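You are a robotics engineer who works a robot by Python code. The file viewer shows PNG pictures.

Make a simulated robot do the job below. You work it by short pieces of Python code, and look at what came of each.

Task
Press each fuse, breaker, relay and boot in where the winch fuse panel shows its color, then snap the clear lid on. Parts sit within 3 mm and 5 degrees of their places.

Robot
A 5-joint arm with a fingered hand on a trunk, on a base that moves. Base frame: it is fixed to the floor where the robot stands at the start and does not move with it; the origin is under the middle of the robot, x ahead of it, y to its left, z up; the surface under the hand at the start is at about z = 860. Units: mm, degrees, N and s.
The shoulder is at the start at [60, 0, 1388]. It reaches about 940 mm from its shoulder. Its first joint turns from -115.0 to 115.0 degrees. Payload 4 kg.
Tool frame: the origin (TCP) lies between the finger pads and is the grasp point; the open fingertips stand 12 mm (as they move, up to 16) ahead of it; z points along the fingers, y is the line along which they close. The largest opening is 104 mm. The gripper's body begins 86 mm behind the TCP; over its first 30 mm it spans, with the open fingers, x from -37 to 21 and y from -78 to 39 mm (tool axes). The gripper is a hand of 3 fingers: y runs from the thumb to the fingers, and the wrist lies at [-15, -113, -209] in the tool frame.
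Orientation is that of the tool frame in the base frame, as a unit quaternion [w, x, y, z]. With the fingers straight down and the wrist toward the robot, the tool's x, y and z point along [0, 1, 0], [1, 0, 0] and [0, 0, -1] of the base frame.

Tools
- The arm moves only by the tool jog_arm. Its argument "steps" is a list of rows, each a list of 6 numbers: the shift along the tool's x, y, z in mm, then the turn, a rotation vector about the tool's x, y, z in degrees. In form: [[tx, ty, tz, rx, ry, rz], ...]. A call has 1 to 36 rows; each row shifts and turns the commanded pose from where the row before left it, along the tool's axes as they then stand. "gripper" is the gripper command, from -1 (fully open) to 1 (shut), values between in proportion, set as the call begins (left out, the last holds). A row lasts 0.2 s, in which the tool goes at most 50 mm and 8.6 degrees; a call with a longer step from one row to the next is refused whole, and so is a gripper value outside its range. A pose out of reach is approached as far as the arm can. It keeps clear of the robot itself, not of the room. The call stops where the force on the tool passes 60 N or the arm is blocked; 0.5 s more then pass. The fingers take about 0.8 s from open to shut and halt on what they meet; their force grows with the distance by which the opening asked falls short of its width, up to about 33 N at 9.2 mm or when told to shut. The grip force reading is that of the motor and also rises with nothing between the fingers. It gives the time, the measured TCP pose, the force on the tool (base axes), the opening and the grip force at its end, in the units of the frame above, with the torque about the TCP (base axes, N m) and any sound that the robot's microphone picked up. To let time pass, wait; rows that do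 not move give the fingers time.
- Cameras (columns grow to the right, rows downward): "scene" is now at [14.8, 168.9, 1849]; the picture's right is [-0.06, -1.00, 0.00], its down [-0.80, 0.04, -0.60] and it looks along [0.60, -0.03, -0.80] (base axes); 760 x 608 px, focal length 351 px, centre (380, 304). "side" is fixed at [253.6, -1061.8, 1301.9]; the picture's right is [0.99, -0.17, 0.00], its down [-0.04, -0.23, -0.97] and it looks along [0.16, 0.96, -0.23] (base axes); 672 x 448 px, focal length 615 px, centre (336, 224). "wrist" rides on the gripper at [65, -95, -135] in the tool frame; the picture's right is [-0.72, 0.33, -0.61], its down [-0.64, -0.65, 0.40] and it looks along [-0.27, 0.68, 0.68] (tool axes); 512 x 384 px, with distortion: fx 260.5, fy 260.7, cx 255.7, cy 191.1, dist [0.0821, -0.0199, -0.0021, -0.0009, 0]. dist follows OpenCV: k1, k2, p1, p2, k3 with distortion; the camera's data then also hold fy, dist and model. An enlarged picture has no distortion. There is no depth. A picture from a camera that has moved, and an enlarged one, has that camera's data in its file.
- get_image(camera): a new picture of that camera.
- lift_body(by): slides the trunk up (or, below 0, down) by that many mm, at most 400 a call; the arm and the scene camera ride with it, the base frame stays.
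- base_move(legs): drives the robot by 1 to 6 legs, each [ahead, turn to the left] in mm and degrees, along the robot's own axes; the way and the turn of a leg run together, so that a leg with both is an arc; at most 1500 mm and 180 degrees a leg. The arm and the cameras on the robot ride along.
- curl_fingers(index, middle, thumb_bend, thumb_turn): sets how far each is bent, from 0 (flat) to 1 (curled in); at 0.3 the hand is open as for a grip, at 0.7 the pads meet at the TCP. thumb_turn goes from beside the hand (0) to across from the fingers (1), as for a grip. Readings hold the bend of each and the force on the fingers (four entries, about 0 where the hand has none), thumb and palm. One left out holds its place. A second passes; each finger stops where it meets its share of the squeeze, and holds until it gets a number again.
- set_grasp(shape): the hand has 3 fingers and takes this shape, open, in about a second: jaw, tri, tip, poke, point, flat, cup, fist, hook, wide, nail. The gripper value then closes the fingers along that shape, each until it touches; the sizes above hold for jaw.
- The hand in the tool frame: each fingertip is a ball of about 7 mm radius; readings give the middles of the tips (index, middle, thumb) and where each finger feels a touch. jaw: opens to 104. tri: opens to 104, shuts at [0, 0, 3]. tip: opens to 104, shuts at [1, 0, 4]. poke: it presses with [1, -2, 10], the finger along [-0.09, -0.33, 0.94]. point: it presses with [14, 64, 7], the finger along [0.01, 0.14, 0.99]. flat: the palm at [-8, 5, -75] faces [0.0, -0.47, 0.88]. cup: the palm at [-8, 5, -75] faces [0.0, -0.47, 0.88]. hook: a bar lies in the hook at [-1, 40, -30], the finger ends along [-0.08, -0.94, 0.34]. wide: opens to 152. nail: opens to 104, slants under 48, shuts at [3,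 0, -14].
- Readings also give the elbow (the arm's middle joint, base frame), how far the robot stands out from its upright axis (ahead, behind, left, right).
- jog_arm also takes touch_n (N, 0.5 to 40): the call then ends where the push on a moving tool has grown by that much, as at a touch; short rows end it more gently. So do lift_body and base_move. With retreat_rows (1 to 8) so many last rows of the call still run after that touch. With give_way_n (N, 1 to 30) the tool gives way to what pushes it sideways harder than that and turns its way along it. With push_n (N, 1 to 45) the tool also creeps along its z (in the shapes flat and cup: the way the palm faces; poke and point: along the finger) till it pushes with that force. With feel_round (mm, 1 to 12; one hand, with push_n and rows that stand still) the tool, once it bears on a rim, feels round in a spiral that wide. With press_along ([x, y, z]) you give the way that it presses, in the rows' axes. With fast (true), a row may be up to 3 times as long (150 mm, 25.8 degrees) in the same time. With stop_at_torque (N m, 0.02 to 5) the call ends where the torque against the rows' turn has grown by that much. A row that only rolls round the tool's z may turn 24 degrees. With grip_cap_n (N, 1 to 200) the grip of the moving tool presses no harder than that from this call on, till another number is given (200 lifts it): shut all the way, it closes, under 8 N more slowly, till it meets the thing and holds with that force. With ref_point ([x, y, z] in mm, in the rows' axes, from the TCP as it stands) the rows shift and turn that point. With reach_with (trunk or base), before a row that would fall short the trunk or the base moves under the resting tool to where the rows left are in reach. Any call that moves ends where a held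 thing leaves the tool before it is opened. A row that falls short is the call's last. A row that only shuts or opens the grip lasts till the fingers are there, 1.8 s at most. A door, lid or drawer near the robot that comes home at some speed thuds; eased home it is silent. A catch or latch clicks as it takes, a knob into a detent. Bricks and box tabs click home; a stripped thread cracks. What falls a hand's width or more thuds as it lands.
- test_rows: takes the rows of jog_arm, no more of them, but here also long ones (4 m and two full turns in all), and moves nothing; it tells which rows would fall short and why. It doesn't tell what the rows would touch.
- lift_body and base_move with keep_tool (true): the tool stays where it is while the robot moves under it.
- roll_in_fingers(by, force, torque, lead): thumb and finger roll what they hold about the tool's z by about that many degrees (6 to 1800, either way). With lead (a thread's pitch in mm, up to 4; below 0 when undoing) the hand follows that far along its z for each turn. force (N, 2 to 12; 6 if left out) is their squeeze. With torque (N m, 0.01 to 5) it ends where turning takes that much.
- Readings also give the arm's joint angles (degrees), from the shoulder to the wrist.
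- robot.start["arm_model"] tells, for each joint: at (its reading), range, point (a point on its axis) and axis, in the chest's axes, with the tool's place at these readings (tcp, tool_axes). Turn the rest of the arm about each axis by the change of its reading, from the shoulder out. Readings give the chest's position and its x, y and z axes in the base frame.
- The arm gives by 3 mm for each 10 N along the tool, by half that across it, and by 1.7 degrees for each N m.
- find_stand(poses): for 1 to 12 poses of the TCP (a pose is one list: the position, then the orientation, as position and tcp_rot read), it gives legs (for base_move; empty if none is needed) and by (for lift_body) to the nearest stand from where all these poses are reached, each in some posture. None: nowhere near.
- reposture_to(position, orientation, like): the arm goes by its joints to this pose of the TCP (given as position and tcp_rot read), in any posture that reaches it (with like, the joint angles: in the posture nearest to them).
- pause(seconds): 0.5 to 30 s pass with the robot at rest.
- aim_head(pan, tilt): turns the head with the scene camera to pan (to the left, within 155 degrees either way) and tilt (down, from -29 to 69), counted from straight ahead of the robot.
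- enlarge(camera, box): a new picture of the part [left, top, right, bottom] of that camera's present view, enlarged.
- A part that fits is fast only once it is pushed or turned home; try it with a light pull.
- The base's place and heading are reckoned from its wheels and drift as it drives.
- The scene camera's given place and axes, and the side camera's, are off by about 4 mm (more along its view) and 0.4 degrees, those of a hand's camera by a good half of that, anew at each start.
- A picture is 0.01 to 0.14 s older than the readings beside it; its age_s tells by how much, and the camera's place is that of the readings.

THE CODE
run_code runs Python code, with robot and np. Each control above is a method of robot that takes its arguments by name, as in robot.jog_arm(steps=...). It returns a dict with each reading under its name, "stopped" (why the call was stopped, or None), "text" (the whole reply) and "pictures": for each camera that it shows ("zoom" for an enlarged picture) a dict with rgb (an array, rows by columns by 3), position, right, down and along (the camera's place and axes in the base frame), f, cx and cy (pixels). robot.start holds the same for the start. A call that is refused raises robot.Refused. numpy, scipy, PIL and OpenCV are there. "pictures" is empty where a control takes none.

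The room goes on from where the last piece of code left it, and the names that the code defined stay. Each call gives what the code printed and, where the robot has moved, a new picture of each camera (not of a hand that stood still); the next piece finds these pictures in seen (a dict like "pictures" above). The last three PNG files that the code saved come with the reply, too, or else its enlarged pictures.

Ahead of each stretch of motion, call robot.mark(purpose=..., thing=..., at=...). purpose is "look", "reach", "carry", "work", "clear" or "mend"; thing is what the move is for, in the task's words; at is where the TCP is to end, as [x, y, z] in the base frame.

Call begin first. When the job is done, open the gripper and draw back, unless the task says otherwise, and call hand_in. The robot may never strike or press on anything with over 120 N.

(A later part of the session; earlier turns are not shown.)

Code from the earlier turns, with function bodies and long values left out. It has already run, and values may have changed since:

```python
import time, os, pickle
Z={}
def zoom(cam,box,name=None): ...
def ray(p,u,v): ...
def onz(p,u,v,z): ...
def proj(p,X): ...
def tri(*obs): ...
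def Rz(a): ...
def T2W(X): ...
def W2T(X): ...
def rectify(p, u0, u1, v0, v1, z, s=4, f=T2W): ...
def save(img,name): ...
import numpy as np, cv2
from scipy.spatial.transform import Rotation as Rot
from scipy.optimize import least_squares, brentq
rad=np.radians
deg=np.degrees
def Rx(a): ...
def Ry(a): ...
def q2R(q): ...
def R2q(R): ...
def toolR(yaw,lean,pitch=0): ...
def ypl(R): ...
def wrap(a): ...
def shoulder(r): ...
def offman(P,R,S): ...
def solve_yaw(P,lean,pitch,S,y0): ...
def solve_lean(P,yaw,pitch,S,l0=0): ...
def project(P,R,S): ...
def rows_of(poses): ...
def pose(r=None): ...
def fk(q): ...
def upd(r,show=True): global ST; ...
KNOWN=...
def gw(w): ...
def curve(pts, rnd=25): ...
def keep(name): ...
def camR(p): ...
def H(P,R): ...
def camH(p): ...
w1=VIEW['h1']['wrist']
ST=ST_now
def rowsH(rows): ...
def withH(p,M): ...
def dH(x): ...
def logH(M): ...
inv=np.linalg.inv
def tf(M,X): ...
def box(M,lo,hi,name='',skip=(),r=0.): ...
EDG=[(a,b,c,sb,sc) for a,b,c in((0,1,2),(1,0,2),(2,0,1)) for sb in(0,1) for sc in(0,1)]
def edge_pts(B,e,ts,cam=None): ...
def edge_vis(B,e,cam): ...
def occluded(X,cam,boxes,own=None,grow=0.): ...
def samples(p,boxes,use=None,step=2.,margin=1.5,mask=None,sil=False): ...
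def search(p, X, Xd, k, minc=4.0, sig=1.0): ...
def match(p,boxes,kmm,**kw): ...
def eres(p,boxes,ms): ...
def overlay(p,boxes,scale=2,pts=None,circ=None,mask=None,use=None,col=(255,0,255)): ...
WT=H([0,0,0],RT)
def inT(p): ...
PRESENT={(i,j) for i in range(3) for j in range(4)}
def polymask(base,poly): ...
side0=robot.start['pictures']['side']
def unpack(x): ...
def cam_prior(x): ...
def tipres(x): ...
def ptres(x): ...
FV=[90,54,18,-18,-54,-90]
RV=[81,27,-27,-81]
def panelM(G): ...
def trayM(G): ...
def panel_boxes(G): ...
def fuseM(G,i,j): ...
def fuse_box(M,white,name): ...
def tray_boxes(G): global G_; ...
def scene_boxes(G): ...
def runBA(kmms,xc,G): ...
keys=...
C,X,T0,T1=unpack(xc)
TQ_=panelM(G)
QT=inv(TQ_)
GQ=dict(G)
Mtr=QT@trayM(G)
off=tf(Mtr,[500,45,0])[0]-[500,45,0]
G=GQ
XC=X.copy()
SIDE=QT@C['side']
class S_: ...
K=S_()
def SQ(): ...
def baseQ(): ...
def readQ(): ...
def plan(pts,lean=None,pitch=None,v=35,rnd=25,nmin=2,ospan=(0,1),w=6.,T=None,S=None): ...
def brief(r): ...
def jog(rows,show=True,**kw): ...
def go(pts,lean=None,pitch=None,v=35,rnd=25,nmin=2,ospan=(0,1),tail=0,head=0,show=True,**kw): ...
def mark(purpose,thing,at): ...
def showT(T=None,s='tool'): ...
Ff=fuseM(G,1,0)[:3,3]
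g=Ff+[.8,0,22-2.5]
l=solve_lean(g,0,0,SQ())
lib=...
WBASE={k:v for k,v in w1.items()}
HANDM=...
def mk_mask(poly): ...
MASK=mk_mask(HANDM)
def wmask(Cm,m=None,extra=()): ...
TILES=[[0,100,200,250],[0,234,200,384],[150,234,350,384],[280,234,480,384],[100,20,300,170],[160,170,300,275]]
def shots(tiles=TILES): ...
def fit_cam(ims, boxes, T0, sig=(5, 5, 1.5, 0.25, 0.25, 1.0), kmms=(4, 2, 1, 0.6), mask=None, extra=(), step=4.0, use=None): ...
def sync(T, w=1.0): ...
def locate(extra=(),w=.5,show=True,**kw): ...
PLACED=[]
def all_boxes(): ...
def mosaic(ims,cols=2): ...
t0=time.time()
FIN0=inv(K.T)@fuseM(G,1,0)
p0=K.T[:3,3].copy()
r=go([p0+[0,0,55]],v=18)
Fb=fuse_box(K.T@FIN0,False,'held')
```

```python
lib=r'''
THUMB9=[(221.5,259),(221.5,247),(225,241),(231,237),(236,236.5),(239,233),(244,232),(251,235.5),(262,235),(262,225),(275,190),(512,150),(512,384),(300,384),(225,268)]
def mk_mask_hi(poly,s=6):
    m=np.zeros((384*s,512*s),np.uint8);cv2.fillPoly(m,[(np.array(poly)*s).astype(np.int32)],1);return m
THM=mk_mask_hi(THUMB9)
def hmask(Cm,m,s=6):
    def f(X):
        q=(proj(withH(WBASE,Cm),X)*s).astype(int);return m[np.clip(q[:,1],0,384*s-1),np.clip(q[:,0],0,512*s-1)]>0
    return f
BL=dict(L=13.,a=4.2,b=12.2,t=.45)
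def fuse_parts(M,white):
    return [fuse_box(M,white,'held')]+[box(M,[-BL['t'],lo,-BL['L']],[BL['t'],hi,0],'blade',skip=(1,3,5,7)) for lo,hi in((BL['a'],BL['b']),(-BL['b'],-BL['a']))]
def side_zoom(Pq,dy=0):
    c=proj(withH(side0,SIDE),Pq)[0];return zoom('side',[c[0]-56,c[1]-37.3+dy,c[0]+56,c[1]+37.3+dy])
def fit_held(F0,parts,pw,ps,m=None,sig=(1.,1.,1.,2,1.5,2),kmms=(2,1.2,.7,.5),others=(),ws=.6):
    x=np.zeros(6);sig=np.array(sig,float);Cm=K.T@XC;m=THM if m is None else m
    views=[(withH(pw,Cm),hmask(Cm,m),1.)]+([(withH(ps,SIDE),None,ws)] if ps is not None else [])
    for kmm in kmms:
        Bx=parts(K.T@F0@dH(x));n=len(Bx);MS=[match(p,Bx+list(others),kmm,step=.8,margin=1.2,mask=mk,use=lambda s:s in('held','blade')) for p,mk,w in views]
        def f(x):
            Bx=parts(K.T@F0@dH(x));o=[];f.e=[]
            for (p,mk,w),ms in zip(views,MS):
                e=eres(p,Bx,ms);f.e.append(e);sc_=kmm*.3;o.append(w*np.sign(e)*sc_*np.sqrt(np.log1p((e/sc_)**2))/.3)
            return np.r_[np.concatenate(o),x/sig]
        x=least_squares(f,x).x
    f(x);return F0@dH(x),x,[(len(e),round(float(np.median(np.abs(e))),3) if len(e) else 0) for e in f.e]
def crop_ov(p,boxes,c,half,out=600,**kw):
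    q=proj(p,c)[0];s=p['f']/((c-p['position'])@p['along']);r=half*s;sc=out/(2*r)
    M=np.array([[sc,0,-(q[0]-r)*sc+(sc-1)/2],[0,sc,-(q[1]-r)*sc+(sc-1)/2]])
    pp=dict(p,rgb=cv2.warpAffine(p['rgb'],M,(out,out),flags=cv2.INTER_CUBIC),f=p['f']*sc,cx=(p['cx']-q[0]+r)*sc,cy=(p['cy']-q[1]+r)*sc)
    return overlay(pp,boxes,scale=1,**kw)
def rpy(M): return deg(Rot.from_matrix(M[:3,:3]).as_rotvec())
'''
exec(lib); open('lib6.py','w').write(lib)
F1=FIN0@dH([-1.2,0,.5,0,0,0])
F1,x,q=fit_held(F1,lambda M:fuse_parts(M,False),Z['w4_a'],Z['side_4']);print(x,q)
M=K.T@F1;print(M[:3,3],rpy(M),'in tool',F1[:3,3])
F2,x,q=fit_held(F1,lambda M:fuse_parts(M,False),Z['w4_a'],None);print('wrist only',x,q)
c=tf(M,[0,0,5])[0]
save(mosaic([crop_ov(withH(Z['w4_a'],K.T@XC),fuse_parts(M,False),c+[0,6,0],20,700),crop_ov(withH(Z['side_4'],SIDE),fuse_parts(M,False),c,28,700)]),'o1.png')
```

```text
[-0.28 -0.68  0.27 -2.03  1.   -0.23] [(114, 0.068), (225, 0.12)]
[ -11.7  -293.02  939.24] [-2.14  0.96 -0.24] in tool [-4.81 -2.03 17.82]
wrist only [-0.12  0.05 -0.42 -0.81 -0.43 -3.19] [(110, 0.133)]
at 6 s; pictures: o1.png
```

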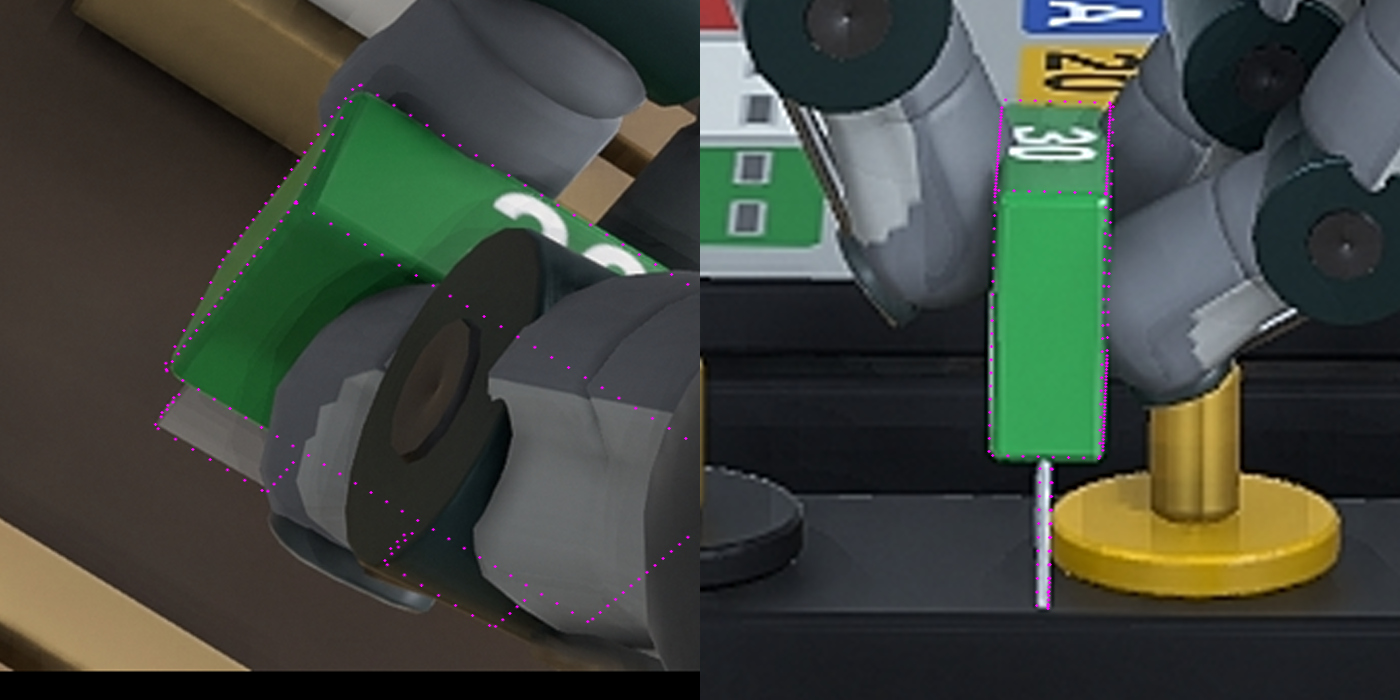

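```python
K.F=F1
def slot(row,k): return np.array([(-42.,4.)[row],FV[k],G['pz']])
mark('carry','green 30 A fuse',slot(0,5)+[0,0,60])
def base(legs,show=True,**kw):
    r0=readQ();r=upd(robot.base_move(legs=legs,**kw),show);K.T=readQ()
    if show: print('base',baseQ(),ST['robot x, y, heading'],ST['stands out'],ST['joint angles'])
    return r
print(baseQ())
r=base([[-118,90-baseQ()[2]]],keep_tool=True)
print(r['text'])
```

```text
[-442.82 -431.2    10.5 ]
t 7.5 read [ -10.5  -288.95  958.9 ] [-0.36 11.51 -0.13] F [ 0.13 -0.18 -0.9 ] w 3.0 ff 33.0 stop None ['touch: [[4.6, 3.9, 4.2], [-10.9, 4.2, 2.9], [-0.1, -5.7, 1.7]]', 'cut short: leg 1']
base [-451.7  -432.13   17.4 ] [-6.9, -1.1, 6.8] [509.0, 286.0, 326.0, 326.0] [3.0, 62.1, 0.0, 130.0, 0.0, -50.8, 18.6]
t: 7.5
position: [450.6, 61.2, 958.9]
tcp_rot: [-0.063, 0.767, 0.634, 0.078]
wrist_force: [0.1, -0.2, -0.9]
torque: [-0.03, 0.0, 0.01]
gripper_width: 3.0
finger_force: 33.0
shape: jaw
bend: [0.7, 0.69, 0.67, 1.0]
finger forces: [19.9, 9.9, 0.0, 0.1, 29.9, 0.1]
fingertips: [[4.5, 7.6, 3.7], [-10.7, 8.3, 4.7], [0.0, -9.3, 2.0]]
touch: [[4.6, 3.9, 4.2], [-10.9, 4.2, 2.9], [-0.1, -5.7, 1.7]]
joint angles: [3.0, 62.1, 0.0, 130.0, 0.0, -50.8, 18.6]
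elbow: [367.7, 28.3, 1512.9]
trunk travel left (down, up): [-901.0, 89.0]
robot x, y, heading: [-6.9, -1.1, 6.8]
stands out: [509.0, 286.0, 326.0, 326.0]
chest position: [-9.3, 0.8, 1388.5]
chest axes: [[0.9927, 0.1202, 0.0], [-0.1202, 0.9927, -0.0001], [0.0, 0.0001, 1.0]]
head pan, tilt: [-3.2, 53.0]
cut short: leg 1
at 8 s; pictures: scene, wrist, side
```

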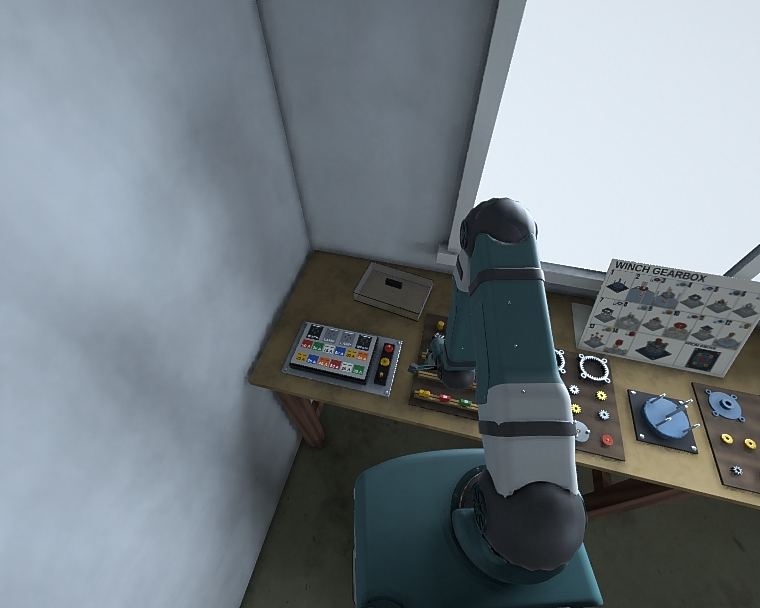

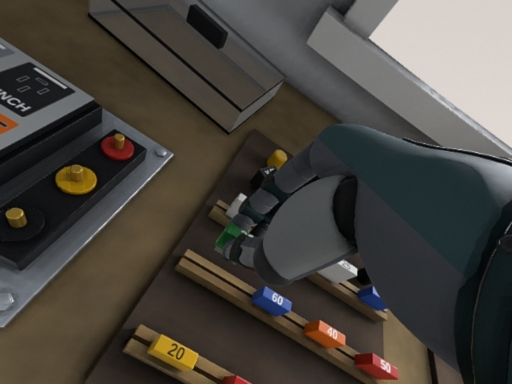

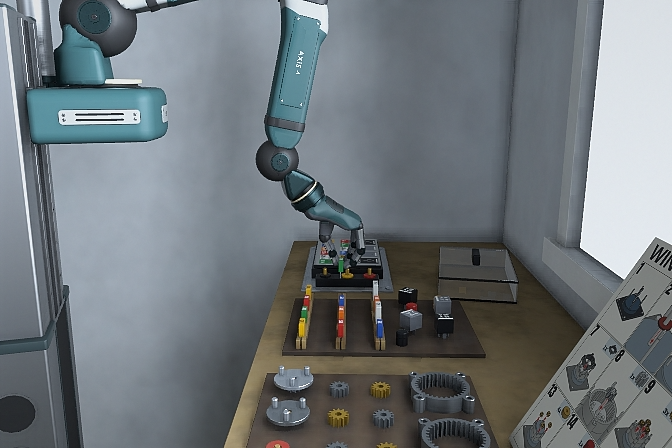

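```python
lib=r'''
def baseH(b): return H([b[0],b[1],0],Rz(rad(b[2])))
def drive(b,legs):
    u,v,h=b
    for s,t in legs:
        c=s if abs(t)<1e-6 else s*np.sin(rad(t)/2)/(rad(t)/2); u+=c*np.cos(rad(h+t/2)); v+=c*np.sin(rad(h+t/2)); h+=t
    return np.array([u,v,h])
def shoulder_of(b): return np.array([b[0]+60*np.cos(rad(b[2])),b[1]+60*np.sin(rad(b[2])),ST['chest position'][2]])
def ahead_for(T,b):
    # how far to drive straight so that the tool pose T lies in the arm's plane
    f=lambda s:offman(T[:3,3],T[:3,:3],shoulder_of(drive(b,[[s,0]])))
    s=0.
    for i in range(20): s-=np.clip(f(s)/((f(s+.1)-f(s))/.1),-200,200)
    return s
def polar(Pt,S=None,P0=None,n=12,sgn=None):
    S=SQ() if S is None else S;P0=K.T[:3,3] if P0 is None else P0;a,b=P0-S,Pt-S
    a0,a1=np.arctan2(a[1],a[0]),np.arctan2(b[1],b[0]);da=rad(wrap(deg(a1-a0)));r0,r1=np.hypot(*a[:2]),np.hypot(*b[:2])
    return [np.array([S[0]+(r0+t*(r1-r0))*np.cos(a0+t*da),S[1]+(r0+t*(r1-r0))*np.sin(a0+t*da),P0[2]+t*(Pt[2]-P0[2])]) for t in np.linspace(0,1,n+1)[1:]]
'''
exec(lib); open('lib7.py','w').write(lib)
locate(w=.5,extra=[box(K.F,[-4.5,-14.5,-13],[4.5,14.5,22])])
F1,x,q=fit_held(FIN0@dH([-1.5,0,.5,0,0,0]),lambda M:fuse_parts(M,False),zoom('wrist',[192,205,277,269]),side_zoom(K.T[:3,3]),sig=(1,1,1,.15,1.5,1));print(x,q,rpy(K.T@F1))
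K.F=F1
Tg=H(slot(0,5)+[0,0,44],np.eye(3))@inv(K.F);showT(Tg,'goal')
b0=baseQ();leg1=[-65,90-b0[2]];b1=drive(b0,[leg1]);s=ahead_for(Tg,b1);b2=drive(b1,[[s,0]]);print(b0,b1,s,b2)
Tn=baseH(b0)@inv(baseH(b2))@Tg;showT(Tn,'arm first')
y,l,p=ypl(Tn[:3,:3])
rows=plan(polar(Tn[:3,3]),lean=l,pitch=p,v=45,w=7);print(len(rows),robot.test_rows(steps=rows)['text'])
```

```text
fix [ 0.1  -0.82 -1.61 -0.08  0.    0.08] (1137, 0.101, 0.76)
tool [ -10.4  -289.77  957.29] [-0.28 11.43 -0.13]
[-0.1  -0.93  0.21 -0.04  1.39  0.57] [(104, 0.195), (222, 0.077)] [-0.32  1.18  0.03]
goal [-40.27 -88.68 958.34] [-0.32 11.75 -1.31]
[-451.55 -432.85   17.44] [-487.49 -481.82   90.  ] 192.08992346679517 [-487.49 -289.73   90.  ]
arm first [-125.69 -799.25  958.34] [-72.88  11.75  -1.31]
17 every row is in reach
fingertips at the last pose, as now bent (base frame): [[251.0, -427.0, 956.0], [236.0, -429.0, 953.0], [244.0, -411.0, 957.0]]
at 8 s; pictures: scene, wrist, side, 076_zoom.png, 077_zoom.png, 078_zoom.png
```

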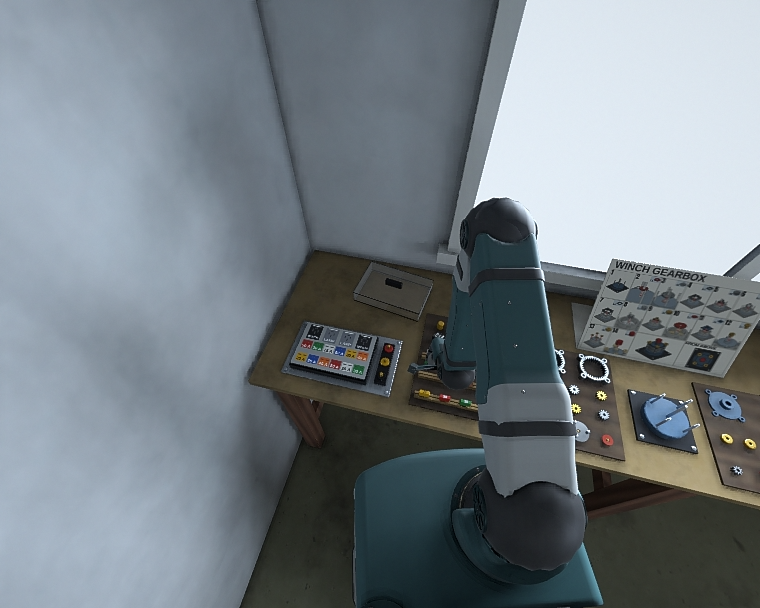

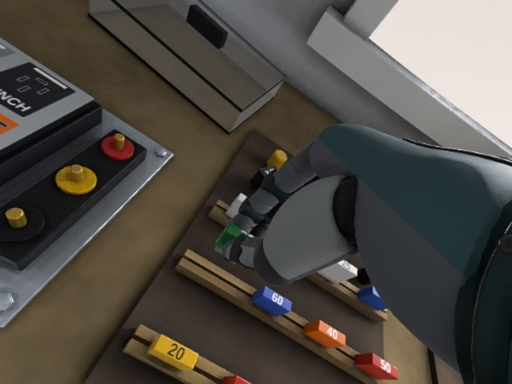

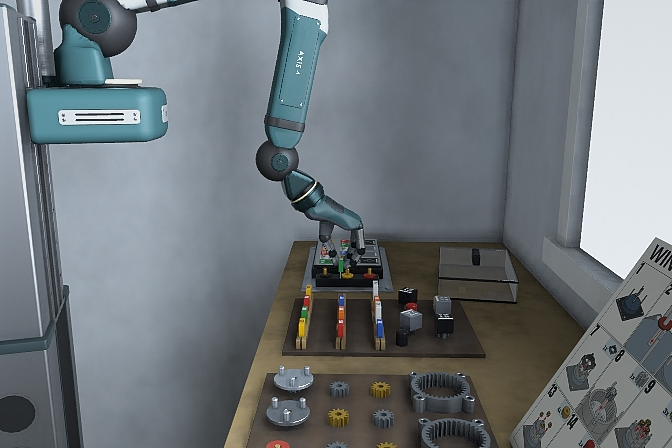

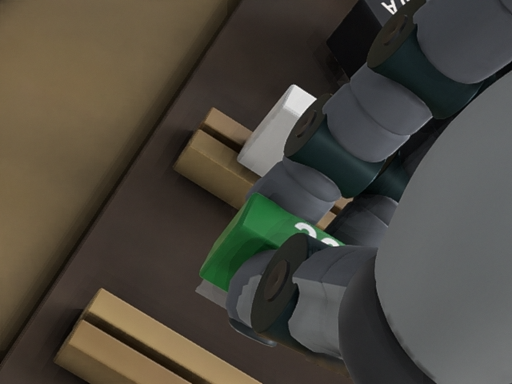

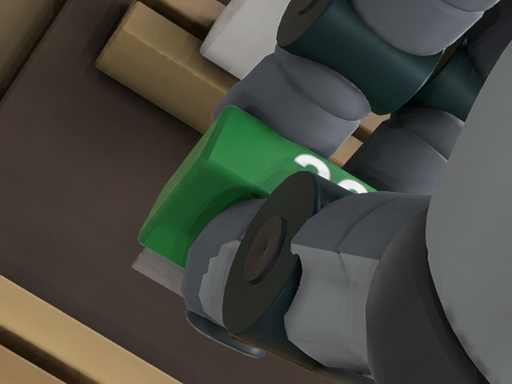

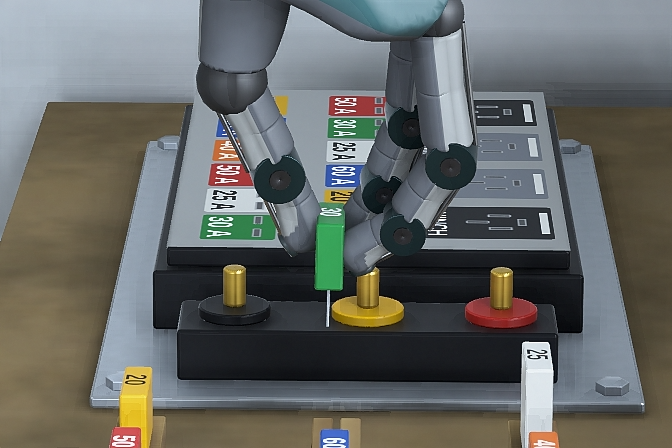

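```python
mark('carry','green 30 A fuse',Tg[:3,3])
jog(rows);showT()
r=base([leg1,[s,0]])
print(r['text'])
```

```text
t 11.3 read [-125.39 -801.11  959.2 ] [-72.89  11.78  -1.14] F [-0.47  0.32 -0.4 ] w 3.6 ff 32.5 stop None ['touch: [[4.8, 2.1, 3.5], [-9.9, 5.1, 4.0], [-0.4, -5.9, 2.3]]']
tool [-125.69 -799.25  958.34] [-72.89  11.75  -1.32]
t 16.1 read [-36.29 -89.21 959.9 ] [-0.84 11.78 -1.2 ] F [ 0.43 -0.12  0.1 ] w 3.3 ff 32.9 stop None ['touch: [[7.4, 3.3, 4.6], [-11.4, 2.8, 3.4], [1.3, -5.7, 1.4]]']
base [-485.88 -286.56   89.43] [-18.6, 157.0, 79.0] [286.0, 286.0, 326.0, 496.0] [75.5, 62.1, 0.0, 120.2, 0.0, -42.0, 18.5]
t: 16.1
position: [461.8, 262.7, 959.9]
tcp_rot: [-0.057, 0.769, 0.631, 0.086]
wrist_force: [0.4, -0.2, 0.1]
torque: [-0.01, -0.02, 0.02]
gripper_width: 3.3
finger_force: 32.9
shape: jaw
bend: [0.7, 0.7, 0.67, 1.0]
finger forces: [21.5, 8.8, 0.0, 0.1, 30.2, 0.1]
fingertips: [[6.7, 5.5, 3.7], [-11.3, 7.5, 2.6], [1.3, -10.3, 2.9]]
touch: [[7.4, 3.3, 4.6], [-11.4, 2.8, 3.4], [1.3, -5.7, 1.4]]
joint angles: [75.5, 62.1, 0.0, 120.2, 0.0, -42.0, 18.5]
elbow: [310.0, 231.4, 1511.1]
trunk travel left (down, up): [-902.0, 88.0]
robot x, y, heading: [-18.6, 157.0, 79.0]
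stands out: [286.0, 286.0, 326.0, 496.0]
chest position: [-16.3, 150.9, 1388.6]
chest axes: [[0.1927, 0.9813, 0.0014], [-0.9813, 0.1927, 0.0001], [-0.0002, -0.0014, 1.0]]
head pan, tilt: [-3.2, 53.0]
at 16 s; pictures: scene, wrist, side
```

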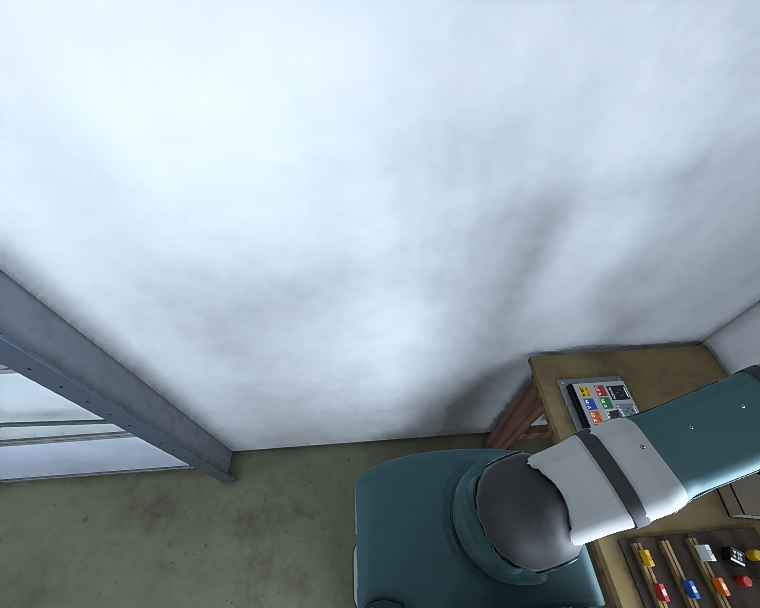

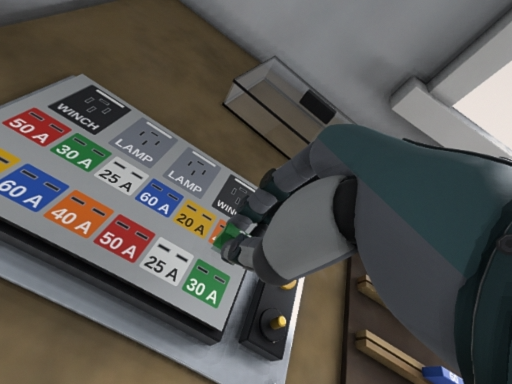

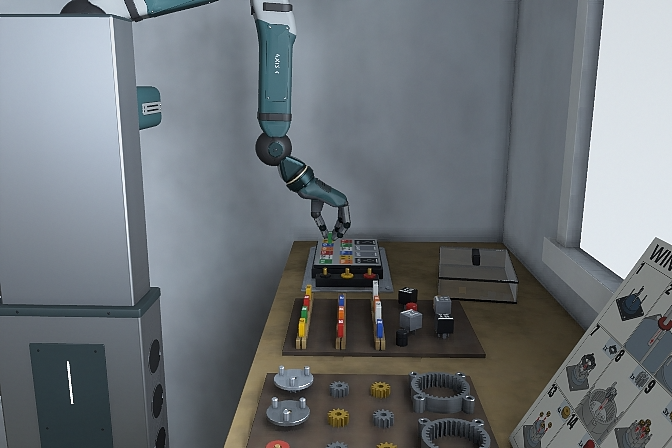

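```python
lib=r'''
def coarse(T0,boxes,R=14,extra=(),yaws=(-1.5,-.75,0,.75,1.5),mask=None):
    p=robot.get_image(camera='wrist')['pictures']['wrist'];K.wimg=p
    im=cv2.GaussianBlur(p['rgb'].astype(np.float32),(0,0),1.2);gx=cv2.Sobel(im,cv2.CV_32F,1,0)/8;gy=cv2.Sobel(im,cv2.CV_32F,0,1)/8
    Cm=T0@XC;pp=withH(p,Cm);ex=[dict(B,M=T0@B['M']) for B in extra];Xs=[];Ds=[]
    for i,j,ts,nv in samples(pp,boxes,step=5.,mask=wmask(Cm,mask,ex)):
        Xs.append(edge_pts(boxes[i],EDG[j],ts,Cm[:3,3]));Ds.append(np.tile(boxes[i]['M'][:3,EDG[j][0]],(len(ts),1)))
    Xs=np.concatenate(Xs);Ds=np.concatenate(Ds);t=proj(pp,Xs+.1*Ds)-proj(pp,Xs);t/=np.linalg.norm(t,axis=1)[:,None];res=[]
    for a in yaws:
        for du in np.arange(-R,R+.1,1.5):
            for dv in np.arange(-R,R+.1,1.5):
                T=H(T0[:3,3]+[du,dv,0],Rz(rad(a))@T0[:3,:3]);q=np.round(proj(withH(p,T@XC),Xs)-.3).astype(int)
                ok=(q[:,0]>=0)&(q[:,0]<512)&(q[:,1]>=0)&(q[:,1]<384);q=q[ok]
                g=np.linalg.norm(-gx[q[:,1],q[:,0]]*t[ok,1:2]+gy[q[:,1],q[:,0]]*t[ok,0:1],axis=1)
                res.append((np.minimum(g,10).sum()/len(Xs),du,dv,a))
    res.sort(reverse=True);s,du,dv,a=res[0]
    return H(T0[:3,3]+[du,dv,0],Rz(rad(a))@T0[:3,:3]),(round(float(s),2),du,dv,a)
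def relocate(extra=(),R=14,show=True,**kw):
    T,c=coarse(K.T,all_boxes(),R,extra,mask=kw.get('mask'))
    if show: print('coarse',c)
    K.T=T;return locate(extra=extra,w=1.,show=show,kmms=(2.5,1.2,.6),**kw)
def heldx(h=22): return [box(K.F,[-4.5,-14.5,-13],[4.5,14.5,h])]
'''
exec(lib); open('lib8.py','w').write(lib)
t0=time.time();relocate(heldx());print(time.time()-t0,baseQ())
pa=zoom('wrist',[90,190,250,310]);pb=zoom('wrist',[90,110,250,230])
idn=lambda X:X
ra=rectify(withH(pa,K.T@XC),-70,20,-115,5,G['pz'],8,idn);rb=rectify(withH(pb,K.T@XC),-15,75,-85,35,G['pz'],8,idn)
for im_,u1,v1,pts in((ra,20,5,[(u,v+d) for u in(-42,4) for v in FV for d in(-8.2,8.2)]),(rb,75,35,[(50.5,v) for v in RV]+[(4,v+d) for v in FV for d in(-8.2,8.2)])):
    for u,v in pts: cv2.drawMarker(im_,(int((v1-v)*8),int((u1-u)*8)),(255,0,255),cv2.MARKER_CROSS,12,1)
save(ra,'o1.png');save(rb,'o2.png')
save(mosaic([overlay(withH(p,K.T@XC),all_boxes(),scale=1,mask=wmask(K.T@XC)) for p in K.ims],3),'o3.png')
```

```text
coarse (9.39, np.float64(-0.5), np.float64(1.0), 0)
fix [ 0.3   0.2  -1.03  0.03  0.05  0.07] (1139, 0.07, 0.86)
tool [-36.49 -88.   958.87] [-0.78 11.81 -1.14]
11.103440284729004 [-485.84 -285.89   89.5 ]
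at 16 s; pictures: o1.png, o2.png, o3.png
```

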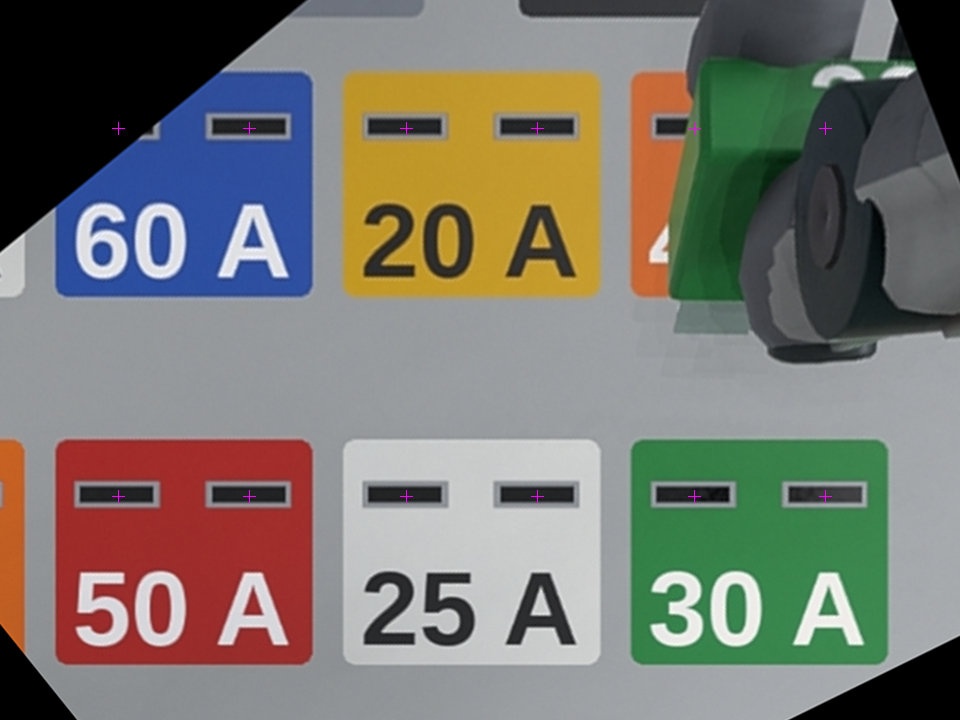

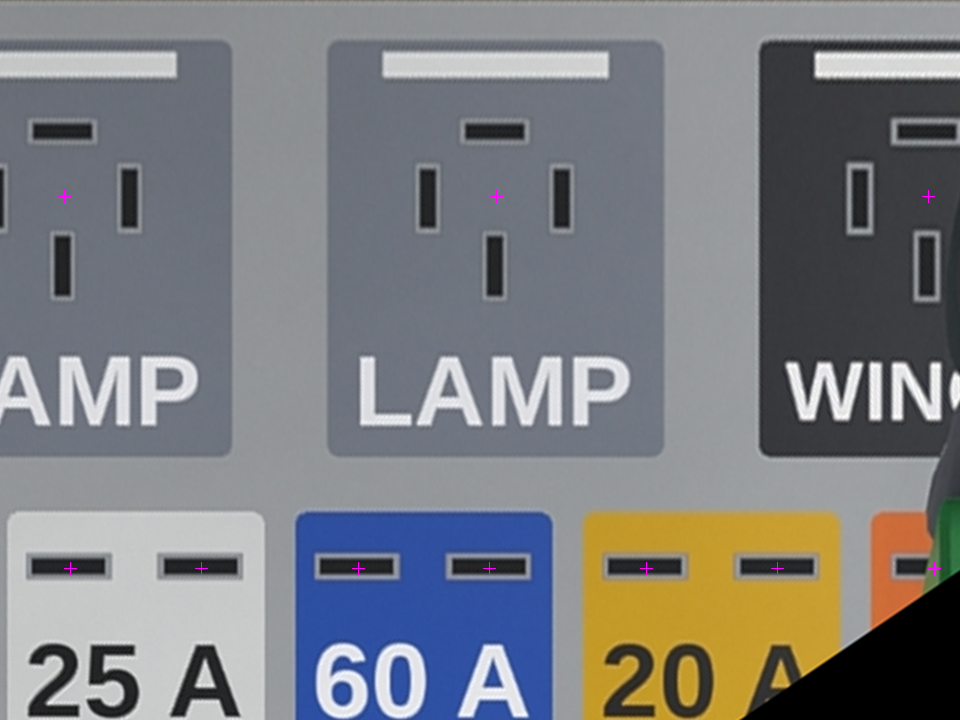

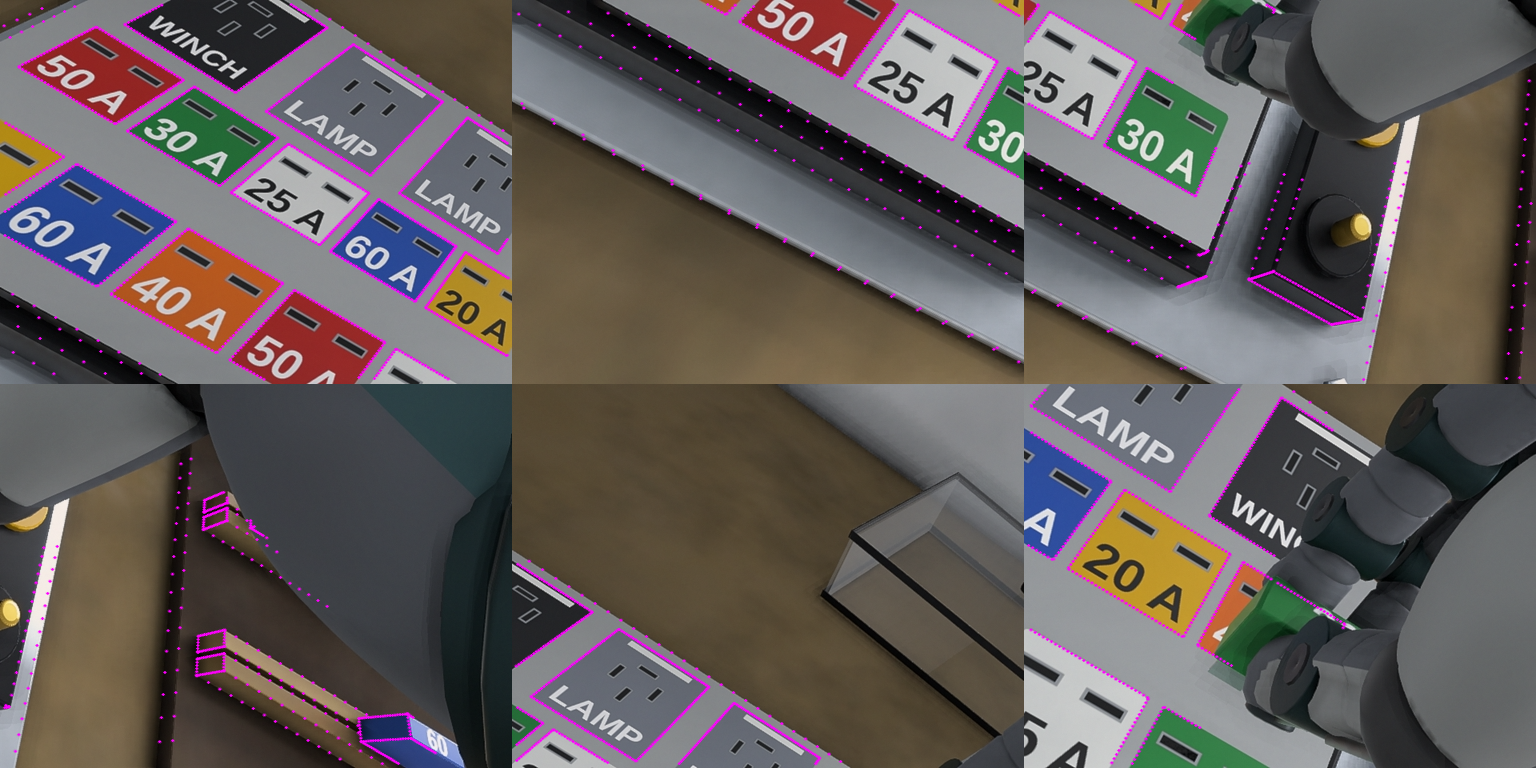

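```python
lib=r'''
def goal(Mobj,ref=(0,0,0),F=None,S=None):
    F=K.F if F is None else F;S=SQ() if S is None else S
    T=Mobj@inv(F);Pr=tf(Mobj,ref)[0];rt=tf(F,ref)[0];R=T[:3,:3]
    for i in range(3): R=project(Pr-R@rt,R,S)
    return H(Pr-R@rt,R)
def goT(T,via=(),**kw):
    y,l,p=ypl(T[:3,:3]);return go(list(via)+[T[:3,3]],lean=l,pitch=p,**kw)
def At(P,yaw=0): return H(P,Rz(rad(yaw)))
WBOX=[192,205,277,269]
def held_fix(white=False,sig=(1,1,1,.15,1.,.8),kmms=(1.5,.9,.6),side=True,name='o1.png',marks=None):
    pw=zoom('wrist',WBOX);ps=side_zoom(K.T[:3,3],4)
    parts=lambda M:fuse_parts(M,white)
    K.F,x,q=fit_held(K.F,parts,pw,ps if side else None,sig=sig,kmms=kmms,others=all_boxes());M=K.T@K.F
    print('held',x,q,'base',M[:3,3],'tip',tf(M,[0,0,-13])[0],'rpy',rpy(M))
    c=tf(M,[0,0,5])[0];Bx=parts(M)+all_boxes();u_=lambda s:s in('held','blade')
    save(mosaic([crop_ov(withH(pw,K.T@XC),Bx,c+[0,6,0],21,600,use=u_,pts=marks,mask=hmask(K.T@XC,THM)),crop_ov(withH(ps,SIDE),Bx,c,30,600,use=u_,pts=marks)]),name)
    K.pw,K.ps=pw,ps
    return M
def slotmarks(s): return np.array([s+[0,d,0] for d in(12.2,4.2,-4.2,-12.2)])
'''
exec(lib); open('lib9.py','w').write(lib)
held_fix(name='o2.png')
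sl=slot(0,5);Tg=goal(At(sl+[0,0,16]),(0,0,-13));showT(Tg,'goal')
mark('carry','green 30 A fuse',Tg[:3,3])
goT(Tg,via=[Tg[:3,3]+[0,0,8]],v=15,rnd=8)
locate(heldx(),kmms=(2.5,1.2,.6));held_fix(marks=slotmarks(sl))
```

```text
held [-0.54  1.5  -0.71  0.08 -0.06 -2.01] [(113, 0.066), (182, 0.155)] base [-38.81 -87.79 939.63] tip [-38.84 -87.76 926.63] rpy [ 0.14  0.1  -2.47]
goal [-39.85 -89.46 931.06] [ 0.82 10.52 -1.48]
t 17.1 read [-39.55 -88.48 931.1 ] [ 0.77 10.47 -1.47] F [-0.01 -0.51  0.7 ] w 3.3 ff 33.4 stop None ['touch: [[6.5, 3.4, 4.2], [-11.6, 3.4, 3.5], [0.7, -6.0, 2.8]]']
fix [ 0.2   0.81 -0.76 -0.07  0.22 -0.1 ] (970, 0.069, 0.91)
tool [-39.65 -88.65 930.3 ] [ 0.75 10.5  -1.25]
held [0.01 0.   0.03 0.09 0.37 0.03] [(116, 0.081), (205, 0.24)] base [-41.92 -88.94 911.08] tip [-42.   -89.18 898.08] rpy [-1.08  0.34 -0.94]
at 17 s; pictures: scene, wrist, side, o2.png, o1.png
```

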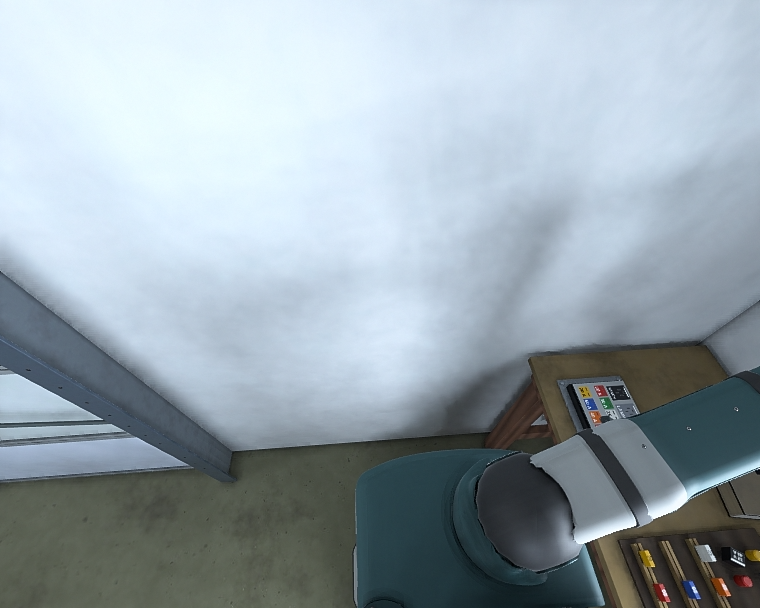

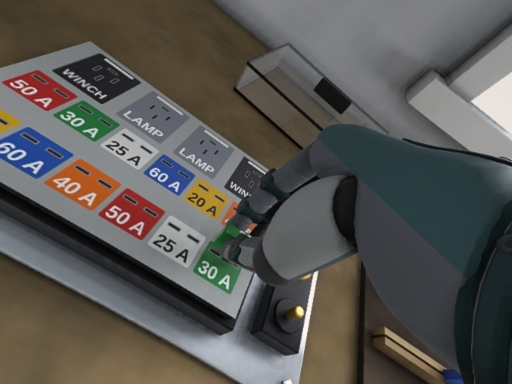

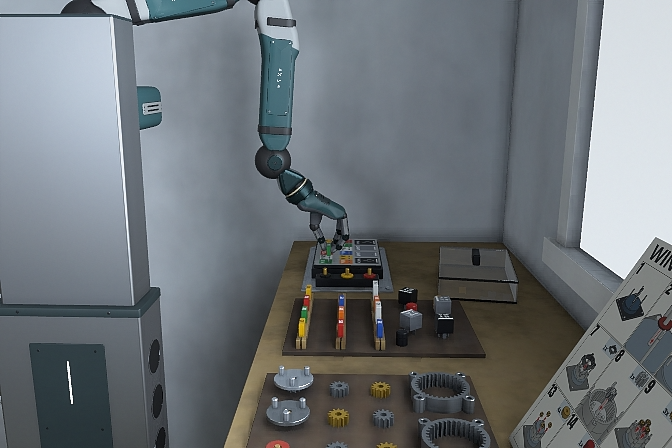

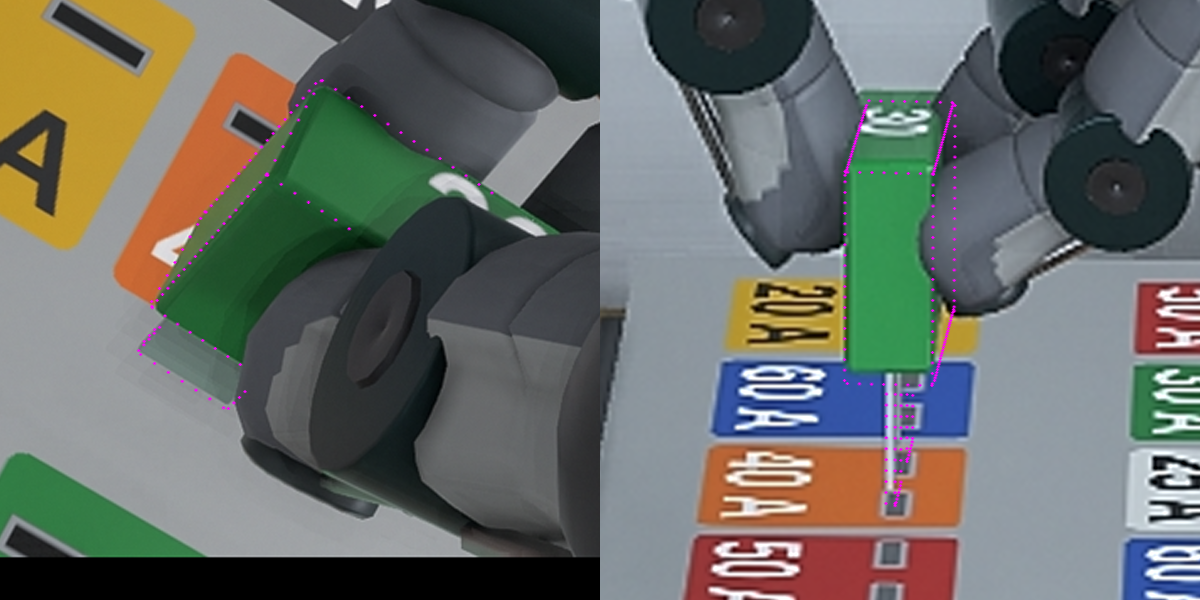

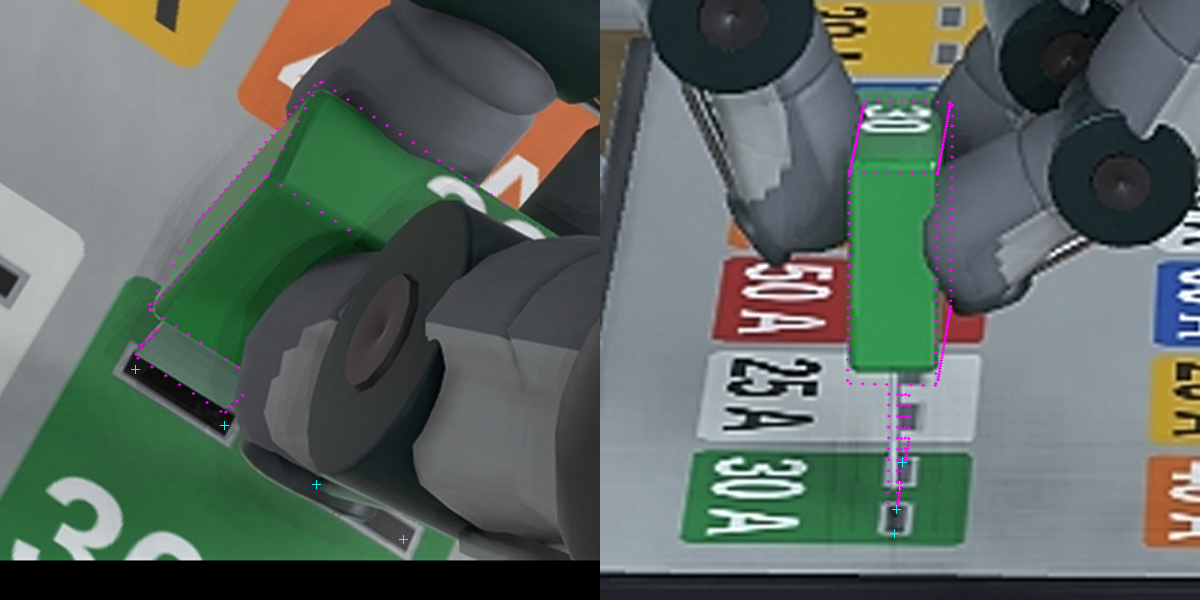

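```python
def cost_held(F,parts,pw,ps,others,k=.8):
    Bx=parts(K.T@F);o=[]
    for p,mk in ((withH(pw,K.T@XC),hmask(K.T@XC,THM)),(withH(ps,SIDE),None)):
        ms=match(p,Bx+list(others),k,step=.8,margin=1.2,mask=mk,use=lambda s:s in('held','blade'));e=eres(p,Bx,ms);o.append(np.exp(-.5*(e/.2)**2).sum())
    return o
parts=lambda M:fuse_parts(M,False)
res=[]
for dz in (0,.8,1.6):
    for rx in (-3,0,3):
        F,x,q=fit_held(K.F@dH([-.3*dz,0,dz,rx,0,1]),parts,K.pw,K.ps,sig=(1,1,1,3,1.5,1.5),kmms=(1.,.7,.5),others=all_boxes());M=K.T@F
        c=cost_held(F,parts,K.pw,K.ps,all_boxes());res.append((sum(c),F));print(dz,rx,np.array(c),M[:3,3],tf(M,[0,0,-13])[0],rpy(M),q)
F=max(res,key=lambda r:r[0])[1];M=K.T@F;c=tf(M,[0,0,5])[0]
save(mosaic([crop_ov(withH(K.pw,K.T@XC),parts(M),c+[0,6,0],21,700,mask=hmask(K.T@XC,THM)),crop_ov(withH(K.ps,SIDE),parts(M),c,25,700)]),'o1.png')
save(mosaic([cv2.resize(p['rgb'][60:340,100:380],None,fx=2.5,fy=2.5,interpolation=cv2.INTER_CUBIC) for p in (Z['w4_a'],K.pw)]),'o2.png')
```

```text
0 -3 [ 84.69 107.74] [-42.33 -88.74 912.15] [-42.26 -88.98 899.15] [-1.04 -0.31  0.46] [(115, 0.086), (206, 0.199)]
0 0 [87.25 94.56] [-41.93 -88.89 911.06] [-41.99 -89.07 898.06] [-0.82  0.24 -0.83] [(115, 0.071), (208, 0.261)]
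0 3 [ 85.36 113.27] [-42.09 -88.84 911.25] [-42.34 -88.96 898.26] [-0.56  1.1  -0.83] [(116, 0.078), (213, 0.201)]
0.8 -3 [ 84.5  109.95] [-42.34 -88.74 912.18] [-42.27 -88.97 899.18] [-1.03 -0.33  0.5 ] [(115, 0.088), (208, 0.198)]
0.8 0 [ 85.44 108.5 ] [-42.33 -88.73 912.16] [-42.27 -88.96 899.17] [-1.   -0.27  0.45] [(116, 0.088), (208, 0.203)]
0.8 3 [ 84.39 113.11] [-42.12 -88.81 911.43] [-42.37 -88.93 898.43] [-0.51  1.1  -0.64] [(115, 0.092), (214, 0.208)]
1.6 -3 [ 85.72 111.31] [-42.35 -88.74 912.2 ] [-42.26 -88.97 899.2 ] [-1.04 -0.38  0.57] [(114, 0.091), (209, 0.207)]
1.6 0 [ 84.95 112.9 ] [-42.37 -88.71 912.25] [-42.28 -88.93 899.25] [-0.98 -0.37  0.65] [(116, 0.095), (210, 0.192)]
1.6 3 [ 59.86 111.74] [-42.55 -88.67 912.75] [-42.61 -88.47 899.75] [0.9  0.24 1.92] [(113, 0.149), (153, 0.099)]
at 17 s; pictures: o1.png, o2.png
```

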